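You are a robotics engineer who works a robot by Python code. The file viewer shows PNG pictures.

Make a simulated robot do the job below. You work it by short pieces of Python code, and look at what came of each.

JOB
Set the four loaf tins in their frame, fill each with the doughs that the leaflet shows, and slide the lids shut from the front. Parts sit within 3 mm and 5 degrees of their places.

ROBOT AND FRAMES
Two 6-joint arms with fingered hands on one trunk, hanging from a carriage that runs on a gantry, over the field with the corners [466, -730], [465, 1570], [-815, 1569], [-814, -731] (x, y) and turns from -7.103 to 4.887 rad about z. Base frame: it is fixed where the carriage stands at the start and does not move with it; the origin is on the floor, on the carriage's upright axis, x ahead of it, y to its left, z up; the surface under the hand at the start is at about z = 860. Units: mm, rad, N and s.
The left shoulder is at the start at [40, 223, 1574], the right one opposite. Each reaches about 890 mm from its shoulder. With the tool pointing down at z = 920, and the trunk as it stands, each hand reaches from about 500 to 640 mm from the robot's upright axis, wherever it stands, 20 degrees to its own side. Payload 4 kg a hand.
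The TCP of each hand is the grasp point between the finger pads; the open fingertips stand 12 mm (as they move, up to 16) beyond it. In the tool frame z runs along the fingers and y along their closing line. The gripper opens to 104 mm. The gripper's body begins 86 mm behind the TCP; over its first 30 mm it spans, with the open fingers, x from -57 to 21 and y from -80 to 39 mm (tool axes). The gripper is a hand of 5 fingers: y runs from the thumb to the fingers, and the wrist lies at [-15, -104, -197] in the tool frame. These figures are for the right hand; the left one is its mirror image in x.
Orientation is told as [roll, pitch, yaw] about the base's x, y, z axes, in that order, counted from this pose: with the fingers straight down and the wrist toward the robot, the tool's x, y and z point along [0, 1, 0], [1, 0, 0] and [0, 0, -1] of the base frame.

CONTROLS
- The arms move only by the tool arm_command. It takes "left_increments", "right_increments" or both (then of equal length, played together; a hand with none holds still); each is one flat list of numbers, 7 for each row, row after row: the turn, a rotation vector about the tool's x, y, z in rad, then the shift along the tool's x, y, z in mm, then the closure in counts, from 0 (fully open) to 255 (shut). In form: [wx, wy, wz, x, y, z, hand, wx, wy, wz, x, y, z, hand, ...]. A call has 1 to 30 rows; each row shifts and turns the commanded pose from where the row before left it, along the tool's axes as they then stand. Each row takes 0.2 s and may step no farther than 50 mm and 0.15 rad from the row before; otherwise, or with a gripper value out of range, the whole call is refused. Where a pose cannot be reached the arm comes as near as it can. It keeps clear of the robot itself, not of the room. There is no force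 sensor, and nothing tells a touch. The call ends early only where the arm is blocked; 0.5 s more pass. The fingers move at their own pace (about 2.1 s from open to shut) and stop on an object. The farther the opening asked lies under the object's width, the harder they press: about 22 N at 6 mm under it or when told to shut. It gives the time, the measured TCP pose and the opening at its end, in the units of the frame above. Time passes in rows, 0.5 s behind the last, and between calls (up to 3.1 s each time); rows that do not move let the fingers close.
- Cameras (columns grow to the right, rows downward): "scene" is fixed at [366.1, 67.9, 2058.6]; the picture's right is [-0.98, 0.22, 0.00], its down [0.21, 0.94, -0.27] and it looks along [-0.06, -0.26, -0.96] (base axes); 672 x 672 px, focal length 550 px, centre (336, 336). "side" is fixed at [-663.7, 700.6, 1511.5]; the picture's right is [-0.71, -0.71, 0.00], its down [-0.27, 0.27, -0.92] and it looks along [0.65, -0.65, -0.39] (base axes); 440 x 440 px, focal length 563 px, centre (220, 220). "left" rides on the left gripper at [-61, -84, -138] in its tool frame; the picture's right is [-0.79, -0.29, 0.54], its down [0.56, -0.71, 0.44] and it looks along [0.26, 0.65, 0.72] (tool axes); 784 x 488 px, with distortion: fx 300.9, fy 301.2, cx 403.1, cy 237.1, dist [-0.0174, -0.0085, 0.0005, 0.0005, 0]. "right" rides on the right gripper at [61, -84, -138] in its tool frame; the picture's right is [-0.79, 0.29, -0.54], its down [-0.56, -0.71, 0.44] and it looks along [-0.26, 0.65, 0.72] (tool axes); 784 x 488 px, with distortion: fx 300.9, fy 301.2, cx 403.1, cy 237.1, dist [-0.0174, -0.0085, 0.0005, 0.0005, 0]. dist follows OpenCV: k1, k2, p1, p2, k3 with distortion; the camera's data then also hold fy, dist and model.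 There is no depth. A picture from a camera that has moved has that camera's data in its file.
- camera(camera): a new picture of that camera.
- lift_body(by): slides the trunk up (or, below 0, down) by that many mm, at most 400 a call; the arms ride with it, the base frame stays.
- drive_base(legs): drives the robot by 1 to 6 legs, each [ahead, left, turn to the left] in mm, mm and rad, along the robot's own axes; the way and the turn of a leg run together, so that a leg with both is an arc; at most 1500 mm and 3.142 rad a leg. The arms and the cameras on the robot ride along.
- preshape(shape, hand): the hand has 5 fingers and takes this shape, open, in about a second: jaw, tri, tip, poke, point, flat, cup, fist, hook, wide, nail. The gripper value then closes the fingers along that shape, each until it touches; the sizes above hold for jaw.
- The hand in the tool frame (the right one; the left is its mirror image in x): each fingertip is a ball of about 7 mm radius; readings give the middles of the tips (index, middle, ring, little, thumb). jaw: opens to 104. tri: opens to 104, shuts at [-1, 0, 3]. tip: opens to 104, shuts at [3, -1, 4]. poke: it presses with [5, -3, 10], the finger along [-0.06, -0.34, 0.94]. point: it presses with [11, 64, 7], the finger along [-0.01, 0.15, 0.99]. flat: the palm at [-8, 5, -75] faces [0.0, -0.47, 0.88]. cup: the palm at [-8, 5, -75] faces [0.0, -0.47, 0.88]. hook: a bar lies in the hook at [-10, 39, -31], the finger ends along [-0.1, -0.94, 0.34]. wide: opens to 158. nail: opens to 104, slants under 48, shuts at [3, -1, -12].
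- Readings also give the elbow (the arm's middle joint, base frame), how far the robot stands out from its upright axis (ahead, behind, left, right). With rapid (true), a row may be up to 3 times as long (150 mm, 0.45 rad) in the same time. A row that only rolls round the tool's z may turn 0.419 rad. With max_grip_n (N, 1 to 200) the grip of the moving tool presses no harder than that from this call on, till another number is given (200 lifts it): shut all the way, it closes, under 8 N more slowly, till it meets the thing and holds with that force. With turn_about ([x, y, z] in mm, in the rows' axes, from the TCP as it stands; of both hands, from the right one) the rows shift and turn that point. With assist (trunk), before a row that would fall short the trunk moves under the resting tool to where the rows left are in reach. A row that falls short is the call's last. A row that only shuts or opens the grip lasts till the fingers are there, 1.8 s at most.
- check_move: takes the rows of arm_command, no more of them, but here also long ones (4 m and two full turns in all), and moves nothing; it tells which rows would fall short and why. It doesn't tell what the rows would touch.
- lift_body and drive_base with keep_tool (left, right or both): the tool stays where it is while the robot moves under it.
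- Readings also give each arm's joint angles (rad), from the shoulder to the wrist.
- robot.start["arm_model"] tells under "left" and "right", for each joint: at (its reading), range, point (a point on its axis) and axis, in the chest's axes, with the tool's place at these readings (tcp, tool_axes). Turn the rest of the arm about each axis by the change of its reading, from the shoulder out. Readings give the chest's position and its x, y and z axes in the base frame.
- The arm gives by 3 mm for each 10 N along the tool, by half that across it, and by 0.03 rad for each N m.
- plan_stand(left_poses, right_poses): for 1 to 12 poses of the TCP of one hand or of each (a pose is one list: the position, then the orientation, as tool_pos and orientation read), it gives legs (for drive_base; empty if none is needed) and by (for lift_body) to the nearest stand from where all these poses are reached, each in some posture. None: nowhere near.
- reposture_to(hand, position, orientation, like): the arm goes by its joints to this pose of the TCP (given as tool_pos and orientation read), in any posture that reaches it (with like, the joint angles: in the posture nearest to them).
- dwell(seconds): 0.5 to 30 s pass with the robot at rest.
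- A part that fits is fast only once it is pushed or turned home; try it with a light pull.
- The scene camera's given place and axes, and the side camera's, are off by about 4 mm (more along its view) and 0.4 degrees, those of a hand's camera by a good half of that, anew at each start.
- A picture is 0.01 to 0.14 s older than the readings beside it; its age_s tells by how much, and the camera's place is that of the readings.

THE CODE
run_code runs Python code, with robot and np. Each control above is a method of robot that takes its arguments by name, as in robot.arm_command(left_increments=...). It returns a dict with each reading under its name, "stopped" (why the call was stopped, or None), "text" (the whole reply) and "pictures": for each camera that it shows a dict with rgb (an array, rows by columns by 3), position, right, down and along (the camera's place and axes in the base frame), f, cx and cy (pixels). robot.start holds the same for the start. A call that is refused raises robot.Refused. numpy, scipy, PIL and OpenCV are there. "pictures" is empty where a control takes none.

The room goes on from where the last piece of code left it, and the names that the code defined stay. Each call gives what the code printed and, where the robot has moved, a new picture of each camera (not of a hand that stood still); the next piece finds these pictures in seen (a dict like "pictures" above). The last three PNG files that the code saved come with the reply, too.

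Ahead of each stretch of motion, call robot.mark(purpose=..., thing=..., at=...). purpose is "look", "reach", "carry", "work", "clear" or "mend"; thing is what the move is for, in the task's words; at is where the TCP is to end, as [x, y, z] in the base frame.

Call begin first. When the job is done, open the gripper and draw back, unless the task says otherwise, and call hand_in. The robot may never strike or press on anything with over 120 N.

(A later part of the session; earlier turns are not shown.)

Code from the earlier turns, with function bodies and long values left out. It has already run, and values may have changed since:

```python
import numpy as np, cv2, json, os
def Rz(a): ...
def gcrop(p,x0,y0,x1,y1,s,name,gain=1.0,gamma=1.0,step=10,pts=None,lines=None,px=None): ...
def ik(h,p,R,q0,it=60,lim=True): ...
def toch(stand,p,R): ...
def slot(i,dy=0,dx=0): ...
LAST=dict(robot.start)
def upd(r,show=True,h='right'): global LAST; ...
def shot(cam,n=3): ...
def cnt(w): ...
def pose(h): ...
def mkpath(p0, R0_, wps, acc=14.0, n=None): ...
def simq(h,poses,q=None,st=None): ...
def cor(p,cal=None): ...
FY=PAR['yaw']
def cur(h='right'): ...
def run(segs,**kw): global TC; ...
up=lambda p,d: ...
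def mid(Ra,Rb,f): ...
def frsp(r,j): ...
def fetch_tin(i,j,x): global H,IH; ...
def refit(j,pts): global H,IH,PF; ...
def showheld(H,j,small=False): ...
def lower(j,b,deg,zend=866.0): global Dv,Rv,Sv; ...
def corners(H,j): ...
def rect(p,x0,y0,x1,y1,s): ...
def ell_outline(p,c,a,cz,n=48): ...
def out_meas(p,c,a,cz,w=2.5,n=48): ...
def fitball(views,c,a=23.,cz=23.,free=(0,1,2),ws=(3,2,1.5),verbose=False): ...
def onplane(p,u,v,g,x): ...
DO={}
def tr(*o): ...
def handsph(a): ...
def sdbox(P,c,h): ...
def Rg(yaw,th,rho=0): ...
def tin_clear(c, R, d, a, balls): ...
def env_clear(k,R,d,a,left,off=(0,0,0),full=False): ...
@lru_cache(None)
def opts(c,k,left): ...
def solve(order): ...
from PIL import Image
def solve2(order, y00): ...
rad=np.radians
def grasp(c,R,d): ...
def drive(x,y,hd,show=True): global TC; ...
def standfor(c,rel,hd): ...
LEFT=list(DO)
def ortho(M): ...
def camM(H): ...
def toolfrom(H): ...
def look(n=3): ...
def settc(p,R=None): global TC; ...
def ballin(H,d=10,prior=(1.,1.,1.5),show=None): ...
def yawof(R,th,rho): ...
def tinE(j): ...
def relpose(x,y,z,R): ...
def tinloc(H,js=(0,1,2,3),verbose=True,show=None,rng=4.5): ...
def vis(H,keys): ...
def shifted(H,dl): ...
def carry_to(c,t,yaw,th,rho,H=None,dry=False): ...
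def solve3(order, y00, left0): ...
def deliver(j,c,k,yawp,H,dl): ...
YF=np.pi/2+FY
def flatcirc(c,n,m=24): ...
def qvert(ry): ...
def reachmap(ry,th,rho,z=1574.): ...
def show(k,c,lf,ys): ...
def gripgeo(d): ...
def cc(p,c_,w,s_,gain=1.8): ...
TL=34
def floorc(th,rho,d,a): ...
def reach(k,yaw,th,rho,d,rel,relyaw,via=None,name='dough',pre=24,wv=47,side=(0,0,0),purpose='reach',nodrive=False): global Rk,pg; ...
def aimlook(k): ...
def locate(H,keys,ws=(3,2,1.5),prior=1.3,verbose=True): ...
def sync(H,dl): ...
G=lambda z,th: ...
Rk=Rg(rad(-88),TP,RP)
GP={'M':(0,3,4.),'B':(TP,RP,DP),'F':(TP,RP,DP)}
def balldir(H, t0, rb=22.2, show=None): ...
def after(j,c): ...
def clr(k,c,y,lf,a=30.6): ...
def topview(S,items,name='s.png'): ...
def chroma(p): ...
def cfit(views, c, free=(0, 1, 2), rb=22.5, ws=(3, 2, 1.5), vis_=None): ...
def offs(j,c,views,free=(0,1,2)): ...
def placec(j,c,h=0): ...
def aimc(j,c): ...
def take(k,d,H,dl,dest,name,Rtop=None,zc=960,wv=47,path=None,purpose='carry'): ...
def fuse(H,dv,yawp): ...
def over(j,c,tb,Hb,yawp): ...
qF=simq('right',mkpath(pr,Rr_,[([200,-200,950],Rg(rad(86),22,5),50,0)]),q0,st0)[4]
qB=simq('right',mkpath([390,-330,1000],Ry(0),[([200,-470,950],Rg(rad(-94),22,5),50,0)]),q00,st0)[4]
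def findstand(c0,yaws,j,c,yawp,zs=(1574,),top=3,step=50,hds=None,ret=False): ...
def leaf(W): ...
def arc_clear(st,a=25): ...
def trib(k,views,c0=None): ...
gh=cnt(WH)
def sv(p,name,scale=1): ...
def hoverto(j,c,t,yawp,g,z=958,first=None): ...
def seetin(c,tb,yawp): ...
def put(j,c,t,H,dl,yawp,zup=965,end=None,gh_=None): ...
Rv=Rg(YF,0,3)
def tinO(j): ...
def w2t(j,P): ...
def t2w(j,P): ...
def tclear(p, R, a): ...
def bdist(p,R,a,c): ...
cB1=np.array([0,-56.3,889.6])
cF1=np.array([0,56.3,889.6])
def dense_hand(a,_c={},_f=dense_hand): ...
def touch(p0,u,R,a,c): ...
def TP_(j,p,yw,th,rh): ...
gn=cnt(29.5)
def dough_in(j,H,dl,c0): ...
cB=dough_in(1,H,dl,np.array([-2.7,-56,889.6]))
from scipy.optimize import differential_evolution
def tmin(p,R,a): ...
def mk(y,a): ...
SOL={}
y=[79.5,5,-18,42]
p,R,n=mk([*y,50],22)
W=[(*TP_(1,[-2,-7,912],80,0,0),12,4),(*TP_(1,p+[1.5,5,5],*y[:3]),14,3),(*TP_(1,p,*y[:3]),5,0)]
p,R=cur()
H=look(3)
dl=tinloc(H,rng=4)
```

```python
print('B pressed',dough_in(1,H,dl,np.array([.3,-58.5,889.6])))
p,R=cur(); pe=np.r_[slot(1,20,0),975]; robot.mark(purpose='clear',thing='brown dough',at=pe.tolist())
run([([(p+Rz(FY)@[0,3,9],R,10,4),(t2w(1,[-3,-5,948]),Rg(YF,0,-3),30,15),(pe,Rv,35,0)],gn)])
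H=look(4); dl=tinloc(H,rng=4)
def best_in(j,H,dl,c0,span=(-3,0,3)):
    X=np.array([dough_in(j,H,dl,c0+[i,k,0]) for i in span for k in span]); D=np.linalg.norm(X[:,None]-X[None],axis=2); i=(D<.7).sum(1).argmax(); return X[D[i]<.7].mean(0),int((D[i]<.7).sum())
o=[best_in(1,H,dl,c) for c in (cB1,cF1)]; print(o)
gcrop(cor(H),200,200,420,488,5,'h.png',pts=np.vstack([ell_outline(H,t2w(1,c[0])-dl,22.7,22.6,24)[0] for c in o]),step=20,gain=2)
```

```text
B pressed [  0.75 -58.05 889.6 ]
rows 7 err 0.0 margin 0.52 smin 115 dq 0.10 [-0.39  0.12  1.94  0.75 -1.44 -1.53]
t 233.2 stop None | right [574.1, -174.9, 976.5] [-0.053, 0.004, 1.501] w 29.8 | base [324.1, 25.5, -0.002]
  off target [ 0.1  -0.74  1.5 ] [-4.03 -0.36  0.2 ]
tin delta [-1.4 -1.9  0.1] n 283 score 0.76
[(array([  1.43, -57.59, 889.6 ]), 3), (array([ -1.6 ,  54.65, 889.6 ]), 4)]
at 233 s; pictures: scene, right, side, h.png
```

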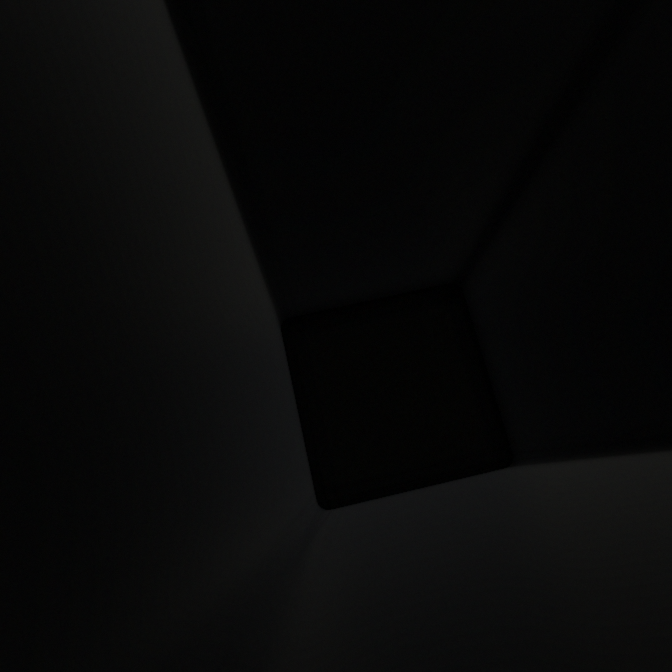

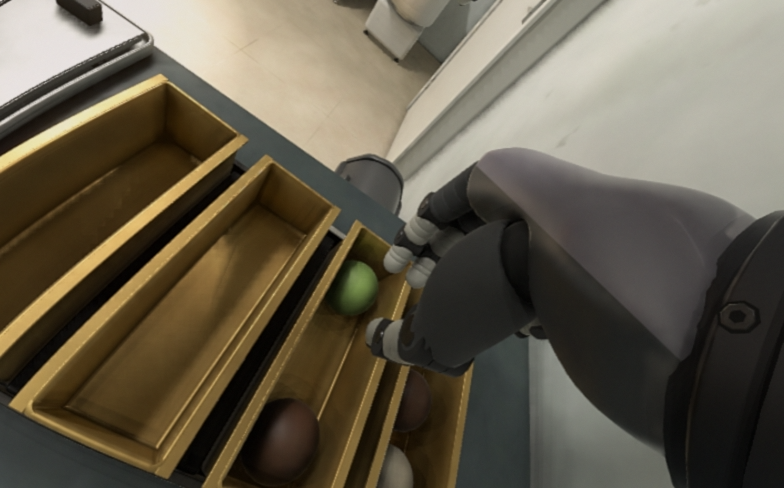

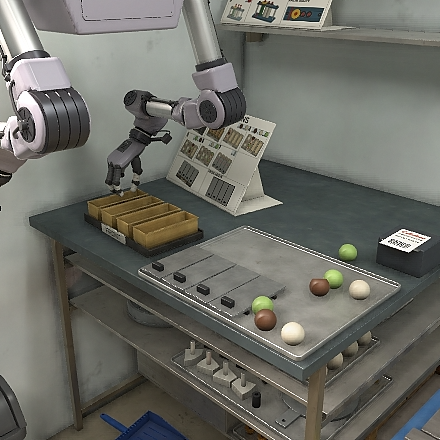

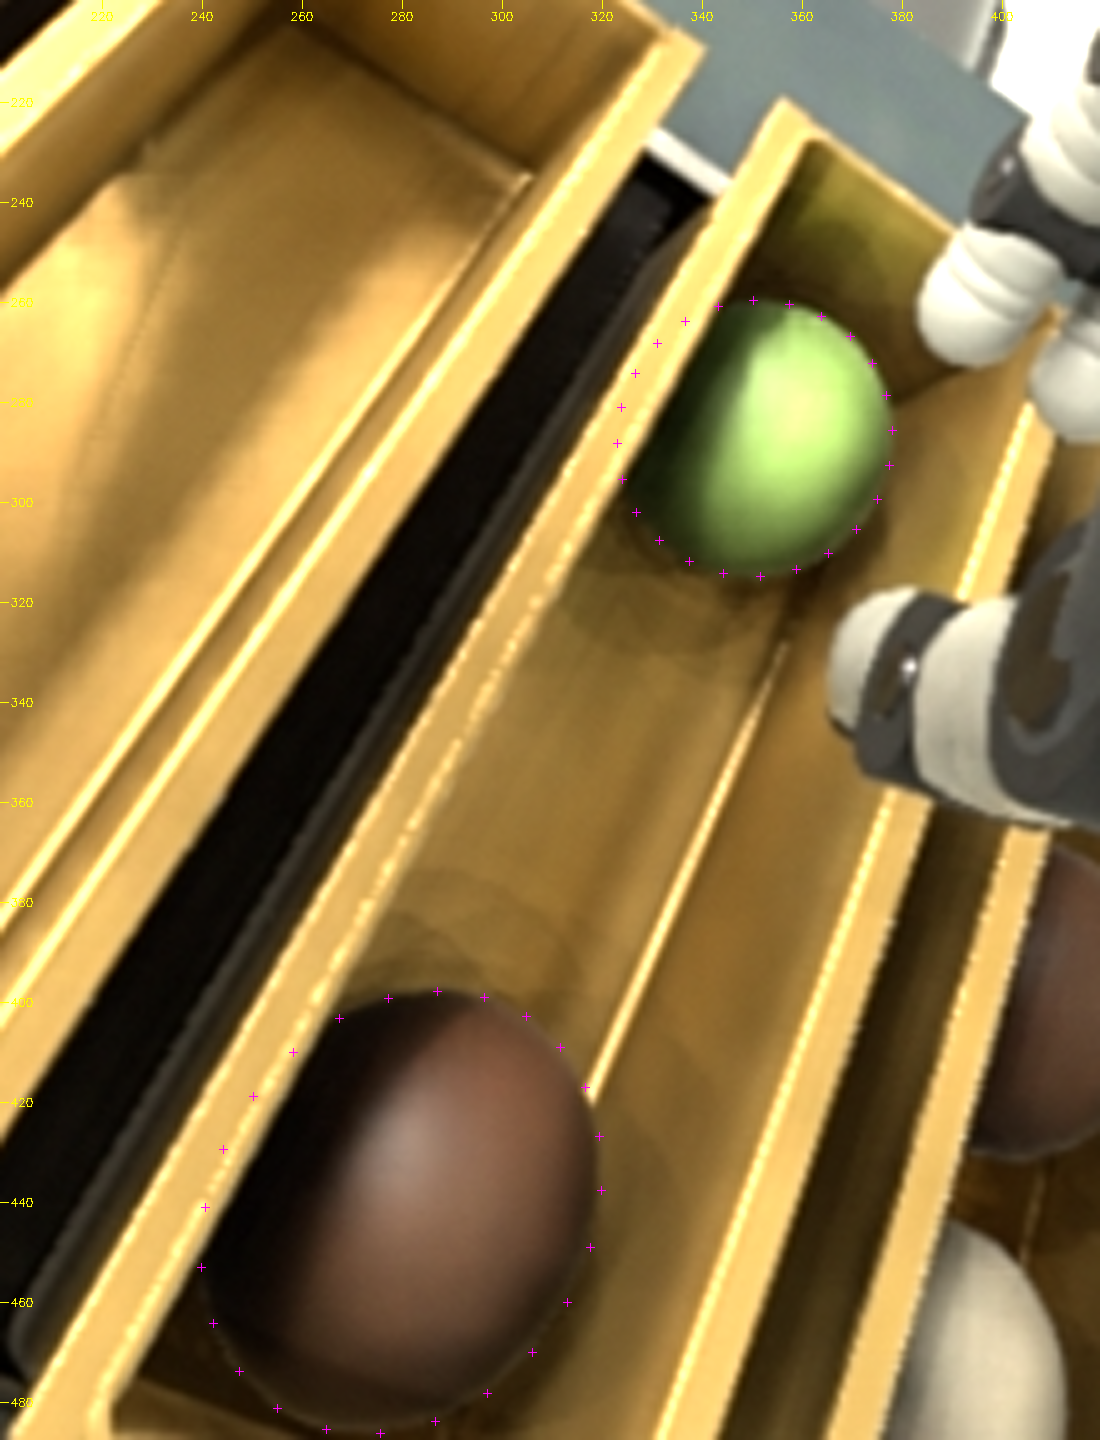

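```python
R=Rg(np.pi/2,TL,6); t=gripgeo(2)[1]
for inw in (3.8,5): print(inw,tclear(np.array([0,56-inw,896])-R@t,R,28.6))
def pickplan(k,c,yaws,rels,relyaw):
    th,rho,d=GP[c]; q0=qF if relyaw>0 else qB
    for y in yaws:
        Rk_=Rg(rad(y),th,rho); cl=[env_clear(k,Rk_,d,30.6,LEFT,off=-s*Rk_[:,2]) for s in (0,10,20,40,70)]; m=min(cl)
        print(y,round(m[0],1),m[1:],end=' | ')
    print()
    for rel in rels:
        st=(0,0,0,1574); R_=Rg(rad(relyaw),th,rho); a=np.array([230,-230 if relyaw>0 else -470,965.])
        P=mkpath(a,R_,[(np.r_[rel,960],R_,45,20),(np.r_[rel,888],R_,30,0)]); q,e=ik('right',*toch(st,a,R_),q0,it=60)
        print(rel,np.round(simq('right',P,q,st)[:4],2))
pickplan('W2','M',range(20,131,10),[(-20,-280),(30,-280),(80,-280),(-20,-330),(-70,-330)],86)
```

```text
3.8 {'side': (-0.7, 'ring1.0'), 'end': (3.1, 'mid0.0'), 'floor': (1.8, 'th0.0')}
5 {'side': (-0.7, 'ring1.0'), 'end': (4.3, 'mid0.0'), 'floor': (1.8, 'th0.0')}
20 7.1 ('ball', 'mid1.0') | 30 9.3 ('ball', 'mid0.75') | 40 13.0 ('ball', 'mid0.5') | 50 17.5 ('ball', 'mid0.25') | 60 22.4 ('ball', 'mid0.0') | 70 25.5 ('ball', 'mid1.0') | 80 27.2 ('ball', 'lit2.0') | 90 29.0 ('rim', 'idx0.0') | 100 24.3 ('rim', 'idx0.0') | 110 20.1 ('rim', 'idx0.0') | 120 16.6 ('rim', 'idx0.0') | 130 13.8 ('rim', 'idx0.0') | 
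(-20, -280) [ 0.02  0.08 84.85  0.12]
(30, -280) [ 0.03  0.17 90.5   0.12]
(80, -280) [ 0.02  0.3  96.33  0.12]
(-20, -330) [ 0.03  0.06 72.01  0.13]
(-70, -330) [17.23  0.   65.14  0.15]
at 233 s; pictures: none, as the robot has not moved
```

```python
H,dl=reach('W2',70,0,3,4,(80,-280),86,name='white dough')
```

```text
clear [25.5, 29.1, 33.2, 42.9, 63.7]
leaflet 187
t 236.1 stop None stand [-108.9    -9.5    -0.28 1574.5 ] aim [-109.48   -8.94   -0.28] meas-cmd [ 1.03  0.27 -0.4 ] [-4.84  4.25  0.07]
path (34.845242986794204, 'ball', 'mid0.0')
rows 8 err 0.0 margin 0.30 smin 97 dq 0.12 [-0.78  0.4   1.84  1.09 -1.   -1.81]
t 238.6 stop None | right [-110.6, -299.8, 913.5] [-0.05, 0.006, 1.225] w 46.3 | base [-108.3, -8.3, -0.279]
  off target [1.7  0.19 0.06] [-4.84  4.26  3.26]
[[7.7, 30.1, 3.8], [-9.7, 30.3, 4.5], [-25.9, -8.1, -56.1], [-42.6, -9.7, -62.2], [0.2, -31.7, 2.6]]
delta [-0.84  1.85  0.22] r [22.69] reading-picture [0.25 0.64 0.93]
at 239 s; pictures: scene, right, left, side, h.png
```

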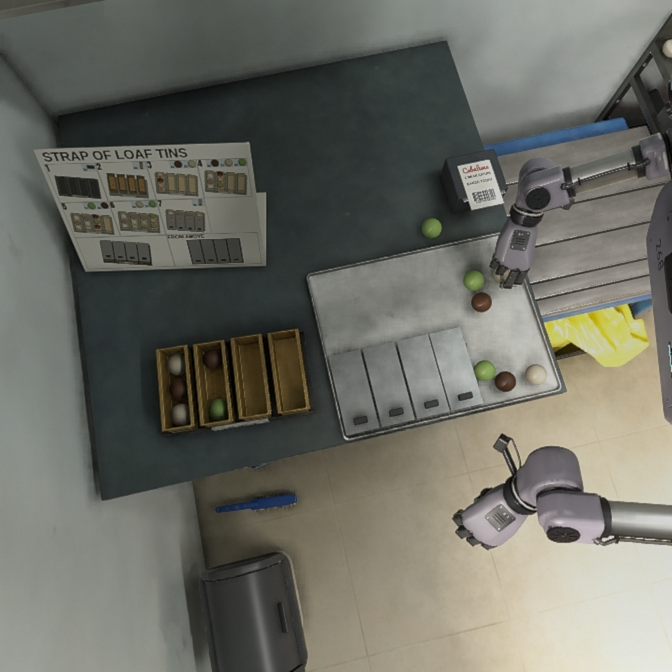

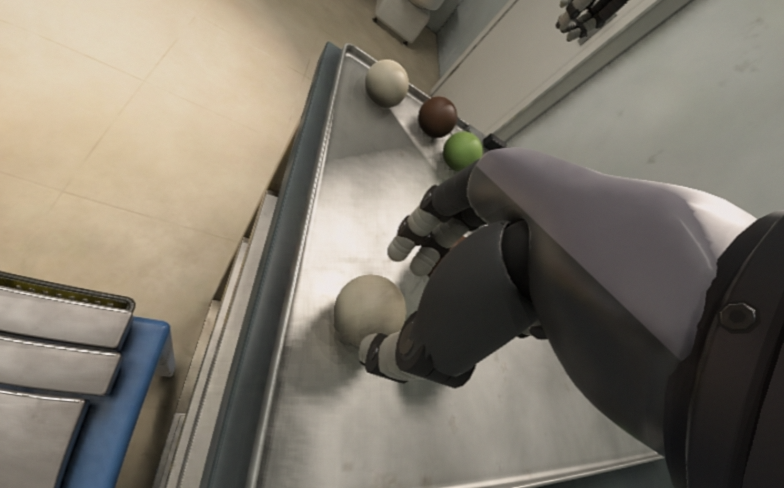

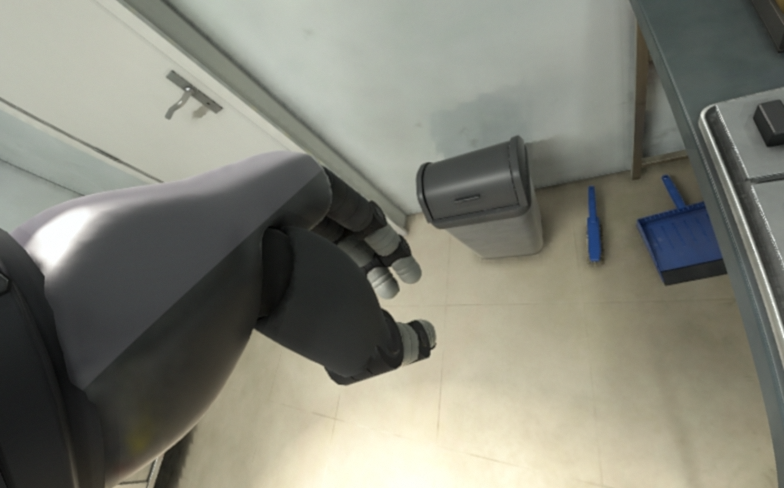

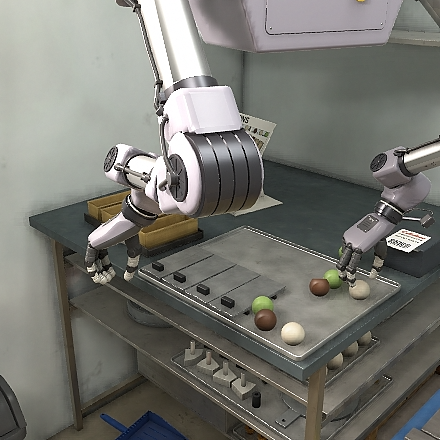

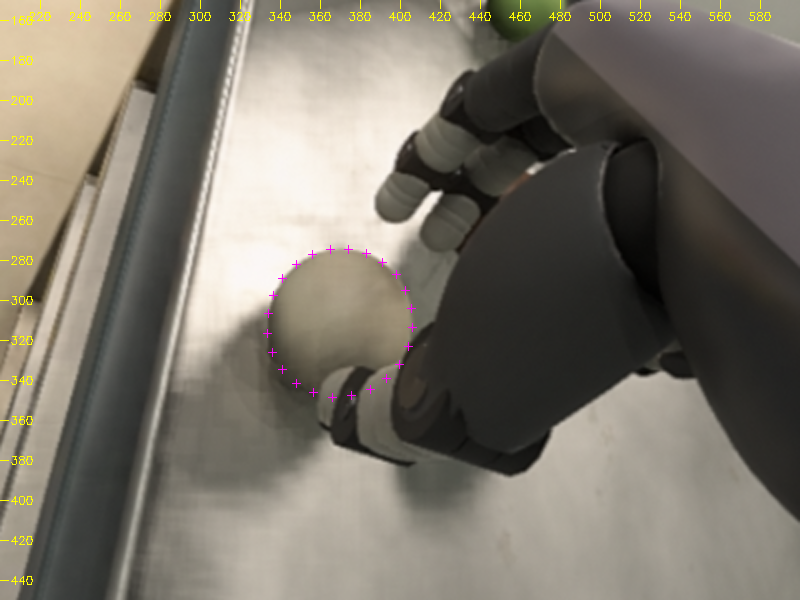

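```python
S=shot('scene',6); SS1=S
def take(k,d,H,dl,dest,name,Rtop=None,zc=958,wv=47,path=None,purpose='carry',dxy=(0,0)):
    pg=grasp(DO[k],Rk,d); sync(H,dl)
    run([([(pg,Rk,14,0)],cnt(wv)),(1,cnt(wv)),(1,gh)],max_grip_n=6); print(LAST['right_fingertips'],LAST['right_gripper_width'])
    Ha=look(2); ta=balldir(Ha,gripgeo(d)[1]); a=np.array(LAST['right_fingertips']); assert a[0,1]-a[4,1]>40 and np.linalg.norm(ta-gripgeo(d)[1])<3.5
    robot.mark(purpose=purpose,thing=name,at=np.array(dest).tolist())
    Rt=Rk if Rtop is None else Rtop; top=grasp([DO[k][0]+dxy[0],DO[k][1]+dxy[1],zc],Rt,d)
    run([(path or [(up(pg,8),Rk,8,4),(top,Rt,30,0)],gh)]); print(LAST['right_fingertips'],LAST['right_gripper_width'])
    Hb=look(2); tb=balldir(Hb,gripgeo(d)[1])
    Image.fromarray(np.hstack([gcrop(cor(h_),320,230,450,360,4,None,gain=1.3) for h_ in (Ha,Hb)])).save('h.png')
    LEFT.remove(k); take.ta=ta; return Hb,tb
def put(j,c,t,H,dl,yawp,zup=965,end=None,inw=0.):
    sync(H,dl); th,rho,d=GP[c]; R=Rg(yawp,0 if c=='M' else TL,rho)
    b=aimc(j,c)-[0,0,np.clip((t[2]-3.5-d)*.7,-3,2)]+Rz(FY)@[0,inw*{'B':1,'F':-1,'M':0}[c],0]; pp=b-R@t; g=cnt(42 if c=='M' else 42.5)
    run([([(up(pp,944-b[2]),R,22,8),(up(pp,12),R,20,0),(pp,R,9,0)],gh),(1,gh),(1,g)])
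    print(LAST['right_fingertips'],LAST['right_gripper_width']); put.H=look(2); put.pp=pp
    q=pp-(30 if c=='M' else 24)*R[:,2]; top=np.r_[q[:2],zup+11]; w=[(q,R,14,10),(top,R,35,0)]
    if end is not None: w=[(q,R,14,10),(np.r_[q[:2],950],R,30,15),(*end,35,0)]; top=end[0]
    robot.mark(purpose='clear',thing='dough',at=np.array(top).tolist())
    run([(w,g)])
Hb,tb=take('W2',4,H,dl,grasp(aimc(1,'M'),Rg(YF,0,3),4),'white dough')
```

```text
rows 5 err 0.0 margin 0.39 smin 102 dq 0.04 [-0.72  0.37  1.74  1.1  -1.01 -1.87]
t 240.7 stop None | right [-110.6, -302.2, 890.5] [-0.05, 0.006, 1.225] w 37.2 | base [-108.3, -8.3, -0.279]
  off target [ 0.52 -1.78  1.03] [-4.84  4.26  3.26]
[[8.5, 26.6, 3.9], [-9.8, 24.6, 3.8], [-26.4, -7.0, -59.6], [-42.1, -10.7, -65.3], [-0.1, -25.5, 3.4]] 37.2
ball in tool [-0.57 -0.04  8.04] r 22.39 n 46 med 0.3
   -> [-0.96  0.49  8.97]
rows 5 err 0.0 margin 0.25 smin 92 dq 0.10 [-0.9   0.51  2.05  1.09 -0.97 -1.65]
t 242.1 stop None | right [-110.3, -301.8, 965.9] [-0.05, 0.006, 1.225] w 34.8 | base [-108.3, -8.3, -0.279]
  off target [ 0.82 -1.38  0.45] [-4.84  4.26  3.26]
[[7.5, 25.1, 3.5], [-10.0, 23.1, 2.2], [-27.1, -4.4, -65.1], [-42.8, -7.6, -70.5], [-0.2, -23.5, 1.7]] 34.8
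ball in tool [0.83 0.4  8.38] r 20.57 n 56 med 0.37
   -> [0.53 0.82 9.1 ]
at 242 s; pictures: scene, right, side, h.png
```

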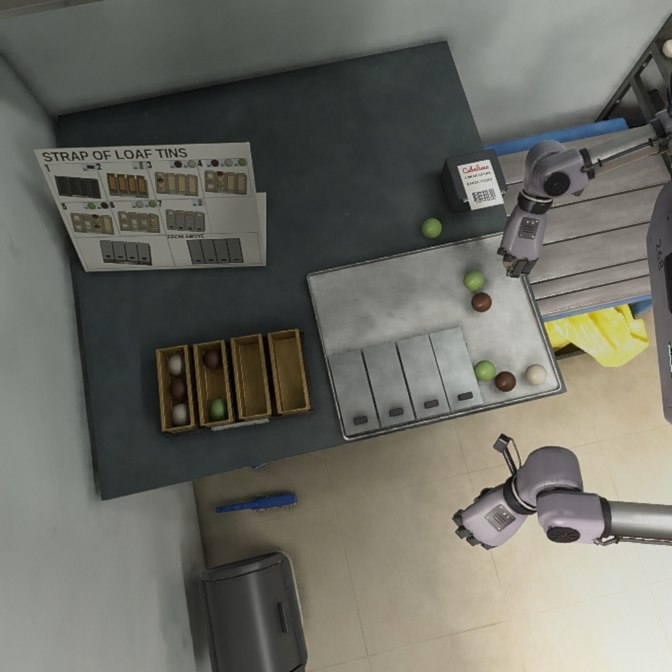

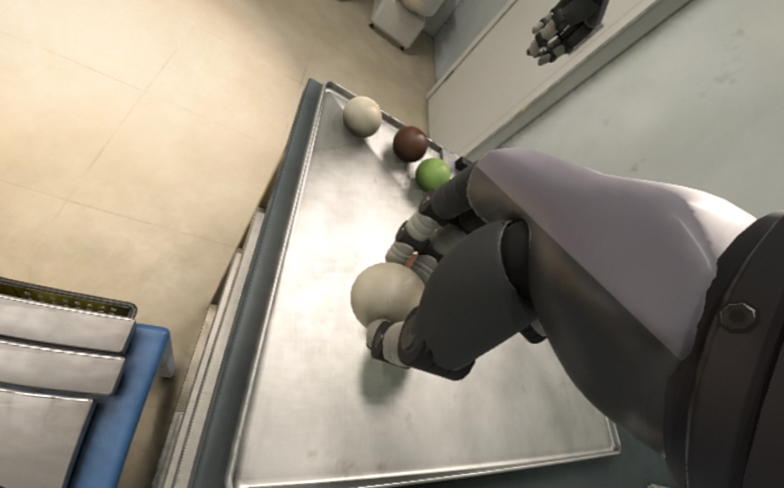

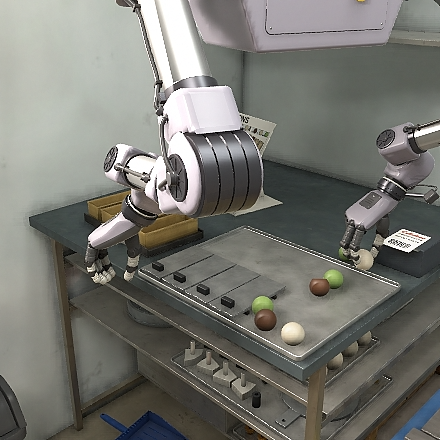

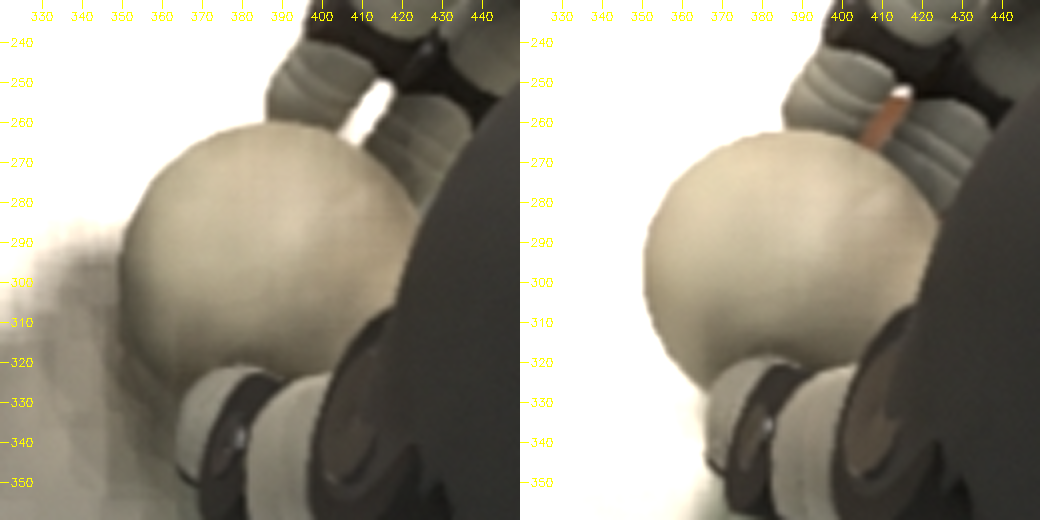

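```python
upd(robot.dwell(seconds=1.0)); print(LAST['right_fingertips'],LAST['right_gripper_width'])
Hb2=look(2); tb=balldir(Hb2,gripgeo(4)[1])
topview(SS1,[(0,'B'),(0,'M'),(0,'F'),(1,'B'),(1,'F')])
for j,c in [(0,'B'),(0,'M'),(0,'F'),(1,'B'),(1,'F')]:
    print(j,c,best_in(j,SS1,np.zeros(3),np.array([0,{'B':-56,'M':0,'F':56}[c],889.6]),span=(-1.5,0,1.5)))
```

```text
t 243.1 stop None | right [-110.4, -302.0, 965.6] [-0.05, 0.006, 1.225] w 34.6 | base [-108.3, -8.3, -0.279]
[[8.5, 24.5, 3.3], [-10.0, 23.1, 2.2], [-27.1, -4.4, -65.1], [-42.8, -7.6, -70.5], [-0.2, -23.5, 1.7]] 34.6
ball in tool [0.83 0.41 8.38] r 20.54 n 57 med 0.46
   -> [0.6  0.73 8.94]
0 B (array([ -2.47, -53.84, 889.6 ]), 7)
0 M (array([ -1.4 ,  -0.32, 889.6 ]), 9)
0 F (array([ -3.22,  57.57, 889.6 ]), 4)
1 B (array([  0.8 , -56.38, 889.6 ]), 9)
1 F (array([ -0.8 ,  56.01, 889.6 ]), 3)
at 243 s; pictures: scene, side, s.png
```

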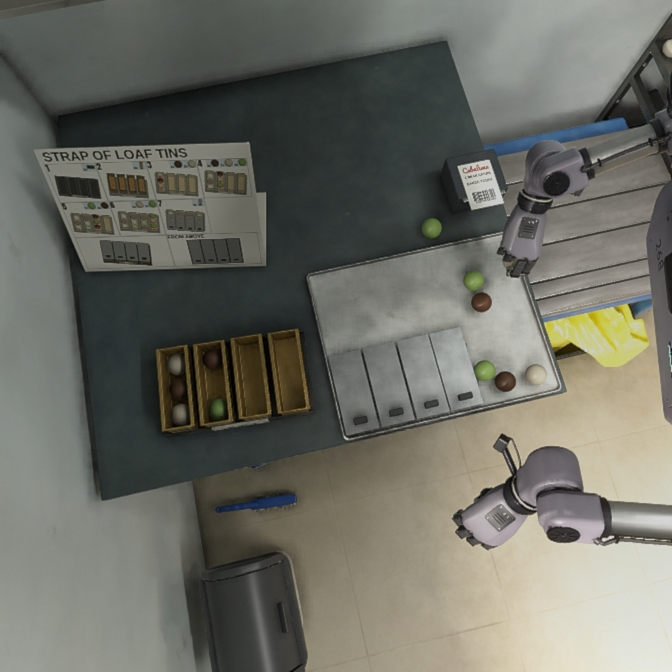

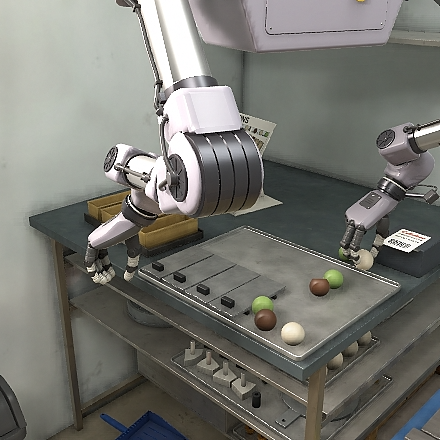

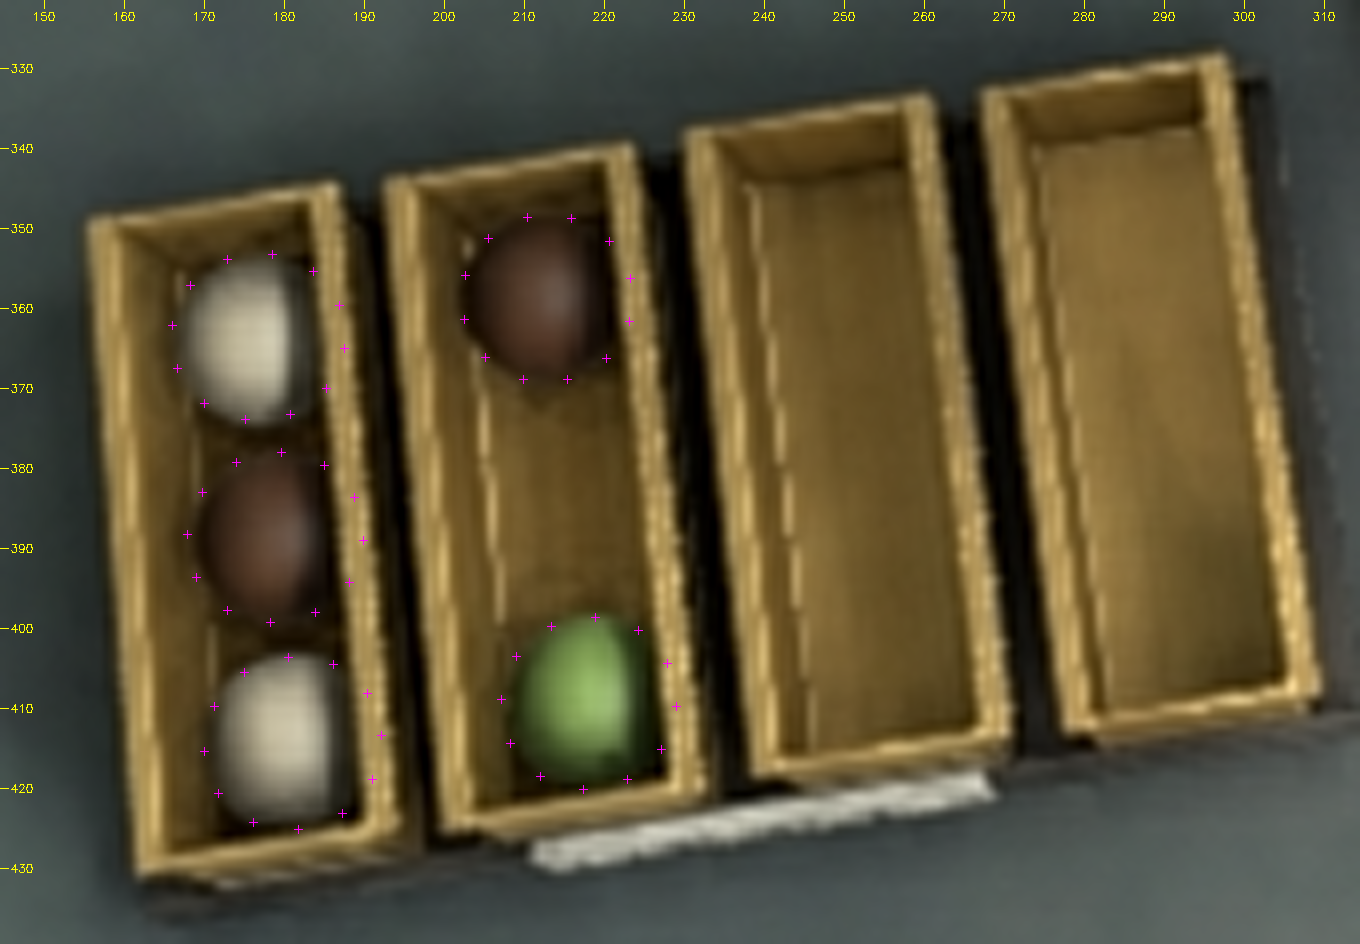

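```python
def goplace(j,c,rel,hd,yawp,tb):
    st=standfor(aimc(j,c),rel,hd); ac=arc_clear(st); print(np.round(st,2),'leaflet',round(ac)); assert ac>15 and st[0]<464
    drive(*st); a=np.array(LAST['right_fingertips']); print(a.tolist(),LAST['right_gripper_width'])
    Hc=look(1); tc=balldir(Hc,gripgeo(GP[c][2])[1]); assert np.linalg.norm(tc-tb)<2.5,'moved'
    hoverto(j,c,take.ta,yawp,gh); return seetin(c,tb,yawp)
H,t,dl=goplace(1,'M',(265,-250),0.,YF,tb); print(t)
```

```text
[309.01  55.19   0.  ] leaflet 177
t 245.9 stop None stand [ 309.9   57.8    0.  1574.1] aim [309.01  55.19   0.  ] meas-cmd [ 1.11 -1.61  2.75] [-3.84  2.61  2.36]
[[8.5, 24.5, 3.3], [-10.0, 23.1, 2.2], [-27.1, -4.4, -65.1], [-42.8, -7.6, -70.5], [-0.2, -23.5, 1.7]] 34.6
ball in tool [1.28 0.46 8.54] r 20.37 n 58 med 0.73
   -> [1.08 0.75 9.05]
rows 7 err 0.0 margin 0.28 smin 94 dq 0.13 [-0.36  0.31  1.86  0.93 -1.37 -1.52]
t 247.8 stop None | right [574.0, -194.6, 966.8] [-0.049, 0.002, 1.508] w 34.7 | base [310.9, 59.8, 0.004]
  off target [ 1.46  0.61 -0.1 ] [-1.77  3.49  7.2 ]
[[8.5, 24.5, 3.3], [-10.0, 23.1, 2.2], [-27.1, -4.4, -65.1], [-42.8, -7.6, -70.5], [-0.2, -23.5, 1.7]]
ball in tool [1.25 0.37 8.57] r 20.44 n 60 med 0.8
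   -> [1.   0.72 9.18]
tin delta [-2.1 -0.7  0.2] n 275 score 0.77
reading-picture [-1.67  1.36 -1.18] used [-1.53 -0.08 -0.16]
[-0.37  0.56  9.03]
at 248 s; pictures: scene, right, left, side, t.png
```

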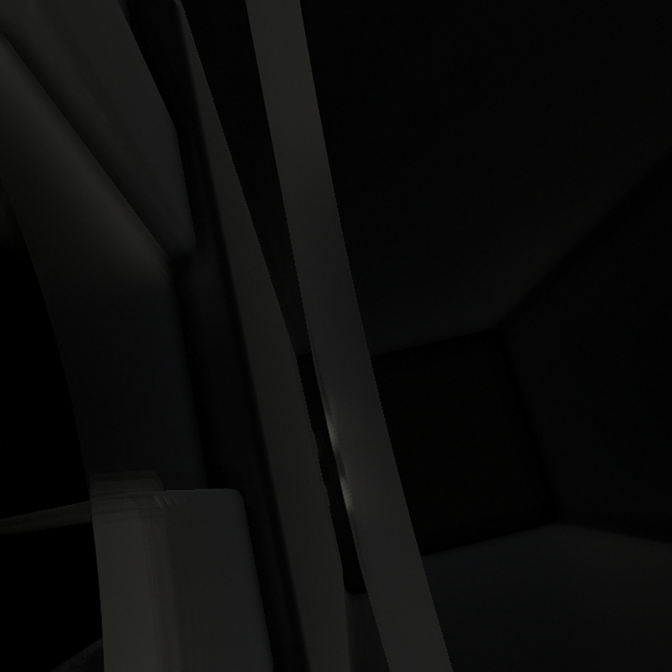

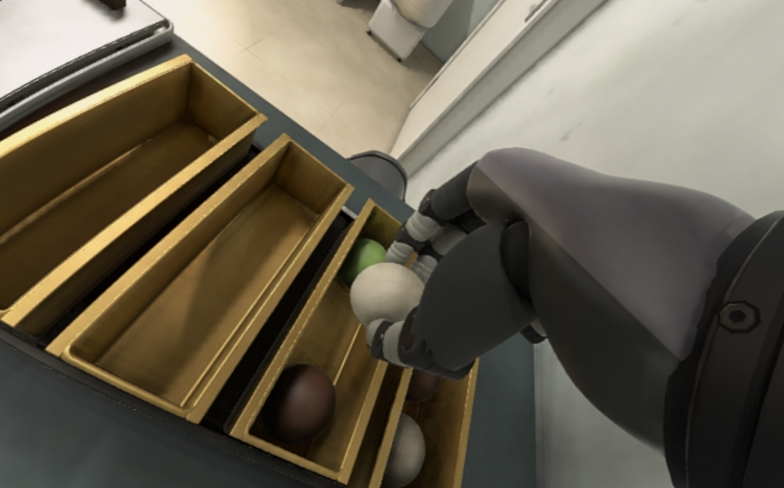

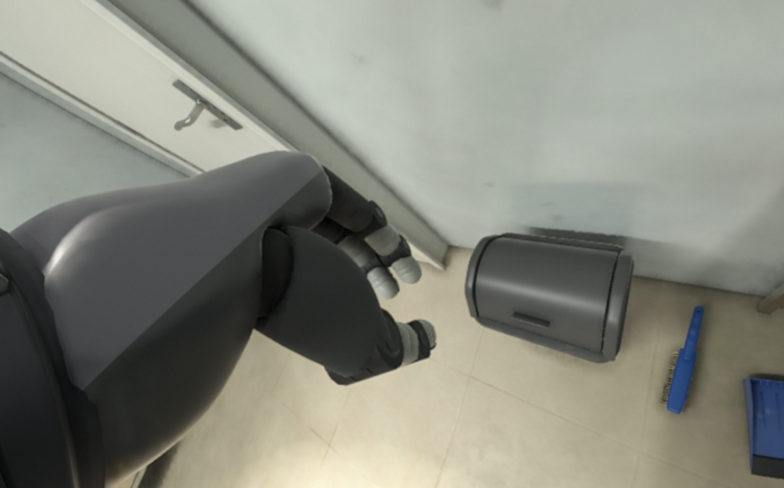

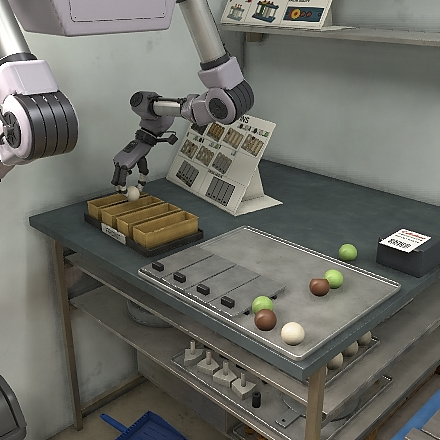

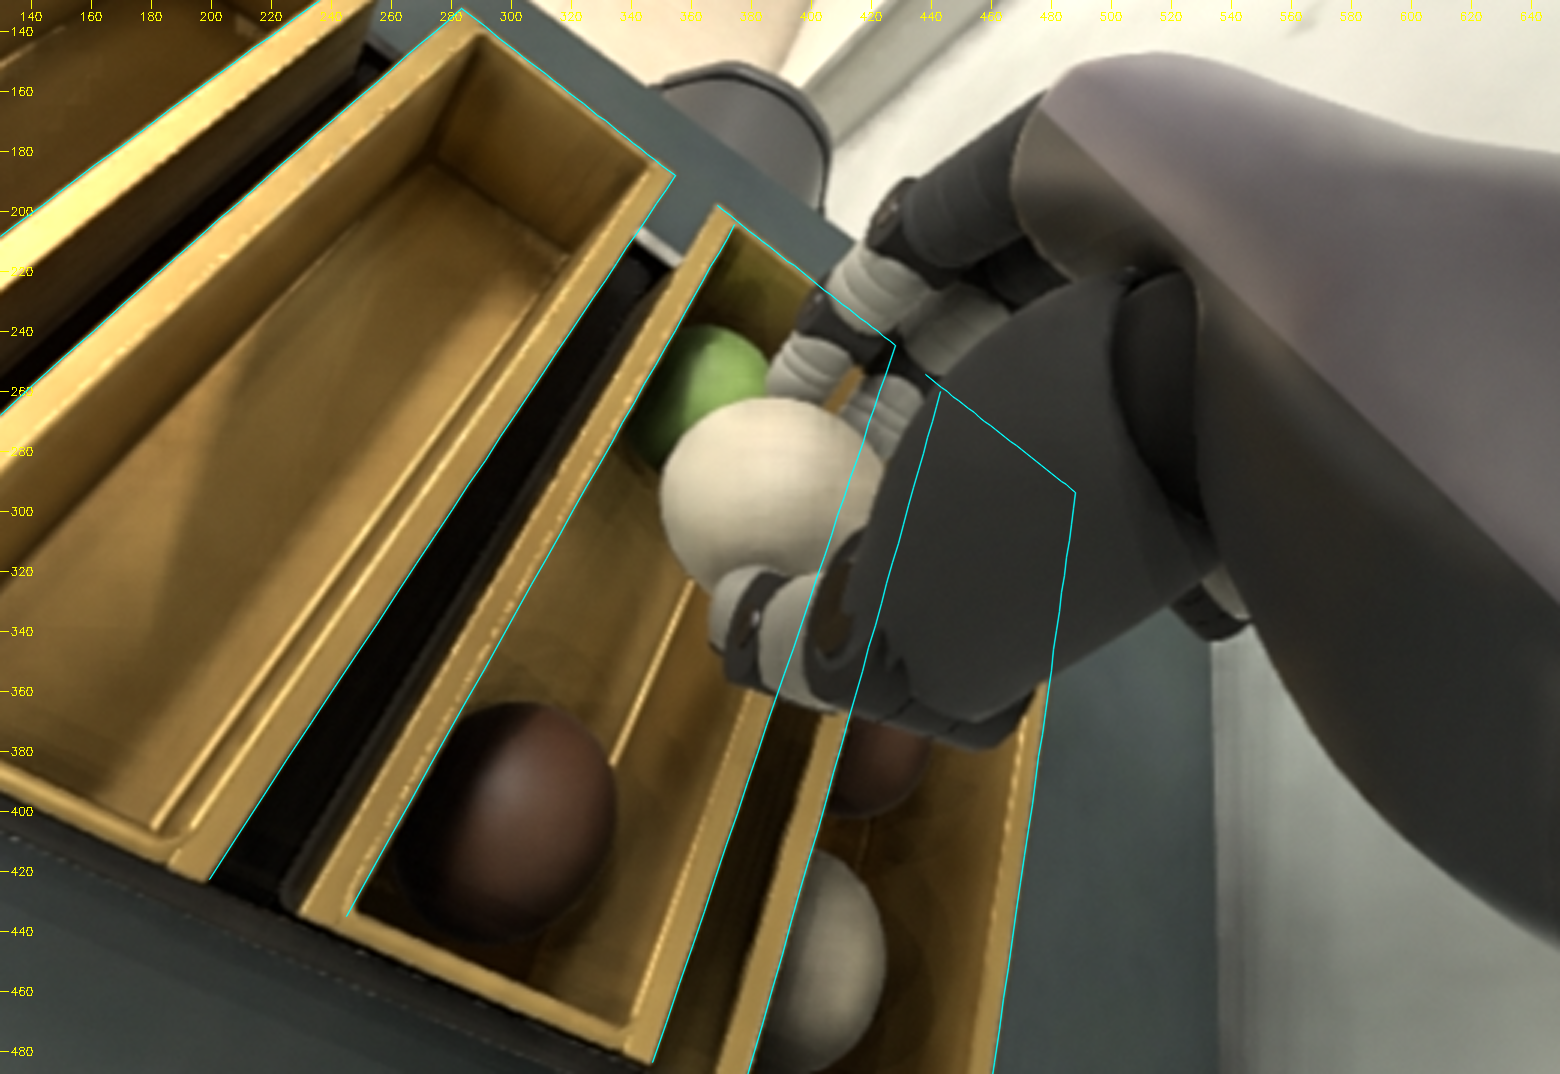

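```python
put(1,'M',t,H,dl,YF,end=(np.r_[slot(1,10,0),975],Rv))
def check(j,cs,name='h.png',box=(200,200,440,488)):
    H=look(4); dl=tinloc(H,rng=4); o={c:best_in(j,H,dl,np.array([0,{'B':-56,'M':0,'F':56}[c],889.6])) for c in cs}
    for c in cs: print(j,c,(o[c][0]-[0,{'B':-56,'M':0,'F':56}[c],889.6]).round(1)[:2],'votes',o[c][1])
    gcrop(cor(H),*box,4,name,pts=np.vstack([ell_outline(H,t2w(j,o[c][0])-dl,22.7,22.6,24)[0] for c in cs]),step=20,gain=2); return H,dl
H,dl=check(1,'BMF')
```

```text
rows 7 err 0.0 margin 0.64 smin 121 dq 0.08 [-0.28  0.24  1.6   0.91 -1.28 -1.7 ]
t 250.1 stop None | right [571.6, -195.2, 904.2] [-0.051, 0.002, 1.499] w 38.9 | base [310.9, 59.8, 0.004]
  off target [-1.52  0.11  1.77] [-1.9  1.5 -1.8]
[[8.0, 25.8, 3.3], [-10.3, 25.4, 2.7], [-27.1, -4.4, -65.1], [-42.0, -8.2, -70.1], [0.5, -26.1, 2.5]] 38.9
rows 5 err 0.0 margin 0.61 smin 116 dq 0.09 [-0.37  0.28  1.9   0.9  -1.39 -1.5 ]
t 251.7 stop None | right [574.0, -183.0, 977.0] [-0.051, 0.003, 1.499] w 42.7 | base [310.9, 59.8, 0.004]
  off target [0.7  1.14 2.  ] [-2.9   1.57 -1.8 ]
tin delta [-1.5 -0.6  0.2] n 295 score 0.77
1 B [ 1.8 -1.3] votes 3
1 M [-0.2 -1.5] votes 3
1 F [-1.8 -0.1] votes 5
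at 252 s; pictures: scene, right, side, h.png
```

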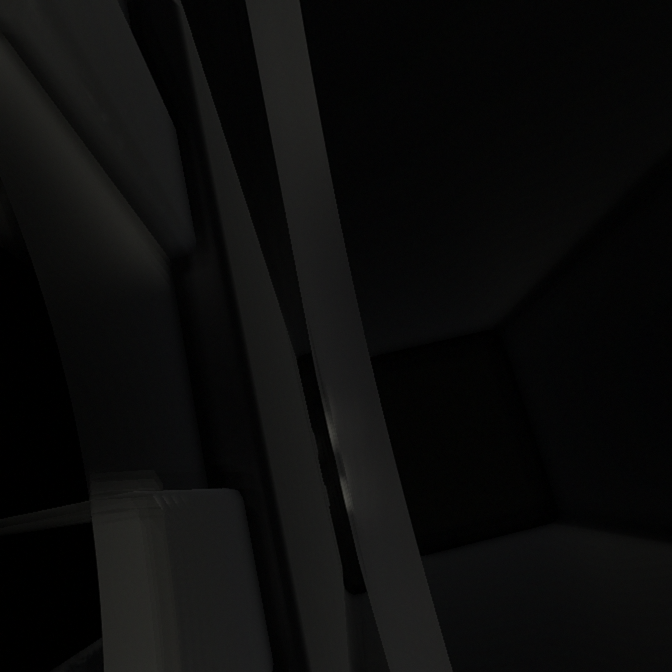

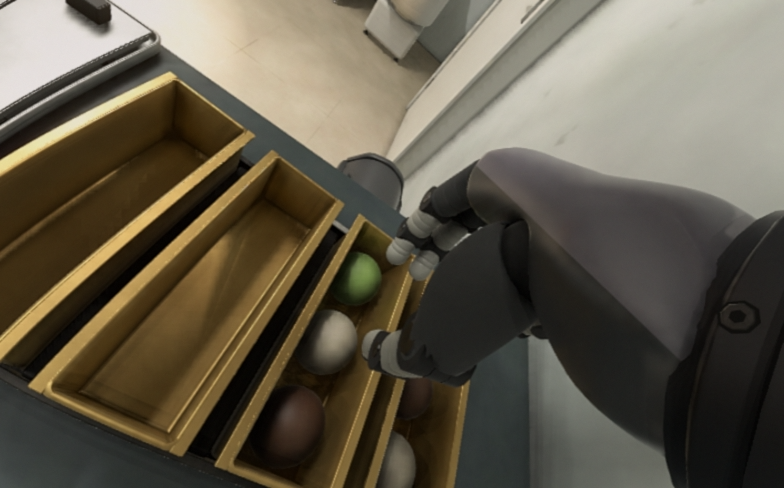

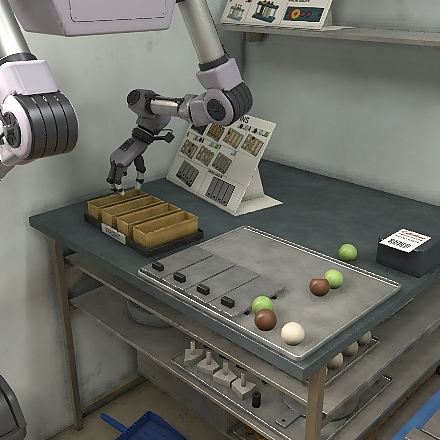

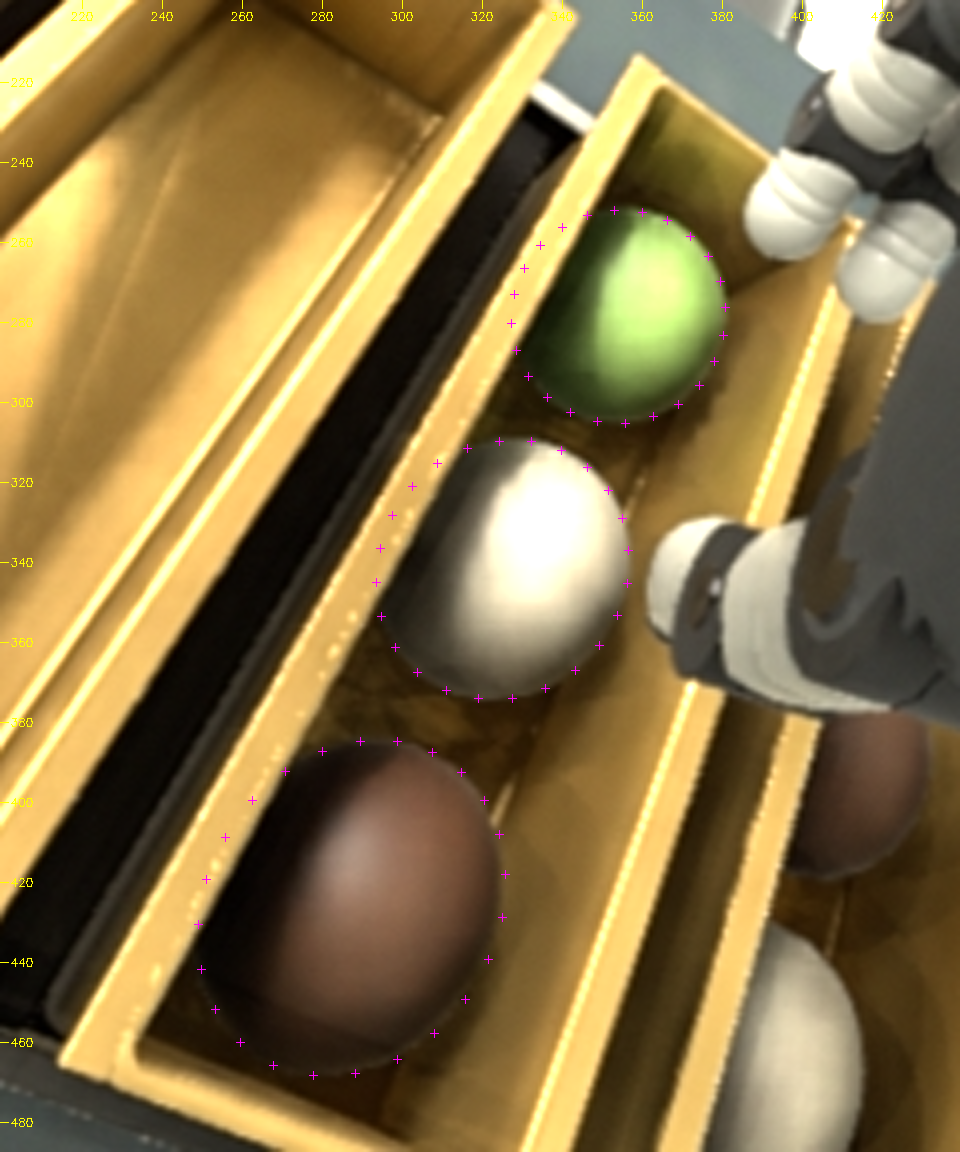

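```python
def put(j,c,t,H,dl,yawp,zup=965,end=None,inw=0.):
    sync(H,dl); th,rho,d=GP[c]; R=Rg(yawp,0 if c=='M' else TL,rho)
    b=aimc(j,c)-[0,0,np.clip((t[2]-3.5-d)*.7,-3,2)]+Rz(FY)@[0,inw*{'B':1,'F':-1,'M':0}[c],0]; pp=b-R@t; g=cnt(42 if c=='M' else 42.5)
    run([([(up(pp,944-b[2]),R,22,8),(up(pp,12),R,20,0),(pp,R,9,0)],gh)]); put.H=look(2); put.pp=pp
    dv=tinloc(put.H,rng=4); e=Rz(-FY)@(put.H['tool'][0]+fuse(put.H,dv,yawp)-pp); put.e=e; print('at release: off',e,'reading',Rz(-FY)@(pose('right')[0]-pp))
    q=pp-(30 if c=='M' else 24)*R[:,2]; top=np.r_[q[:2],zup+11]; w=[(q,R,14,10),(top,R,35,0)]
    if end is not None: w=[(q,R,14,10),(np.r_[q[:2],950],R,30,15),(*end,35,0)]; top=end[0]
    robot.mark(purpose='clear',thing='dough',at=np.array(top).tolist())
    run([(1,g),(2,g),(w,g)],max_grip_n=200)
pickplan('B3','F',range(40,131,10),[(-20,-280),(30,-250),(80,-250),(120,-220)],86)
```

```text
40 12.0 ('ball', 'th1.25') | 50 15.7 ('rim', 'idx0.0') | 60 15.2 ('rim', 'idx0.0') | 70 15.0 ('rim', 'idx0.0') | 80 11.8 ('ball', 'th0.5') | 90 5.6 ('ball', 'th0.75') | 100 -1.1 ('ball', 'th1.0') | 110 -8.0 ('ball', 'th1.0') | 120 -14.8 ('ball', 'th1.0') | 130 -20.5 ('ball', 'th1.0') | 
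(-20, -280) [ 0.03  0.22 87.22  0.13]
(30, -250) [ 0.03  0.29 93.3   0.14]
(80, -250) [ 0.03  0.4  94.93  0.13]
(120, -220) [ 0.02  0.48 98.99  0.13]
at 252 s; pictures: none, as the robot has not moved
```

```python
H,dl=reach('B3',65,22,6,2,(80,-250),86,name='brown dough')
```

```text
clear [15.1, 21.5, 24.5, 34.9, 53.3]
leaflet 238
t 254.2 stop None stand [ -23.6   202.3    -0.37 1573.6 ] aim [-24.65 202.19  -0.37] meas-cmd [0.32 1.9  1.9 ] [-4.35  2.49 -3.01]
path (26.13980340518552, 'ball', 'th0.0')
rows 8 err 0.0 margin 0.42 smin 98 dq 0.22 [-0.65  0.5   1.52  1.71 -1.17 -2.28]
t 256.3 stop None | right [-46.7, -69.5, 909.4] [-0.114, -0.379, 1.173] w 46.6 | base [-25.1, 206.8, -0.367]
  off target [ 1.09 -0.54  0.94] [-2.95  0.1  -4.09]
[[7.6, 31.4, 3.0], [-10.3, 29.5, 3.6], [-25.5, -7.4, -55.0], [-41.9, -9.7, -62.3], [-1.4, -31.3, 2.9]]
delta [-1.61  0.54 -0.61] r [22.72 22.79] reading-picture [ 0.14 -1.16  0.03]
at 256 s; pictures: scene, right, left, side, h.png
```

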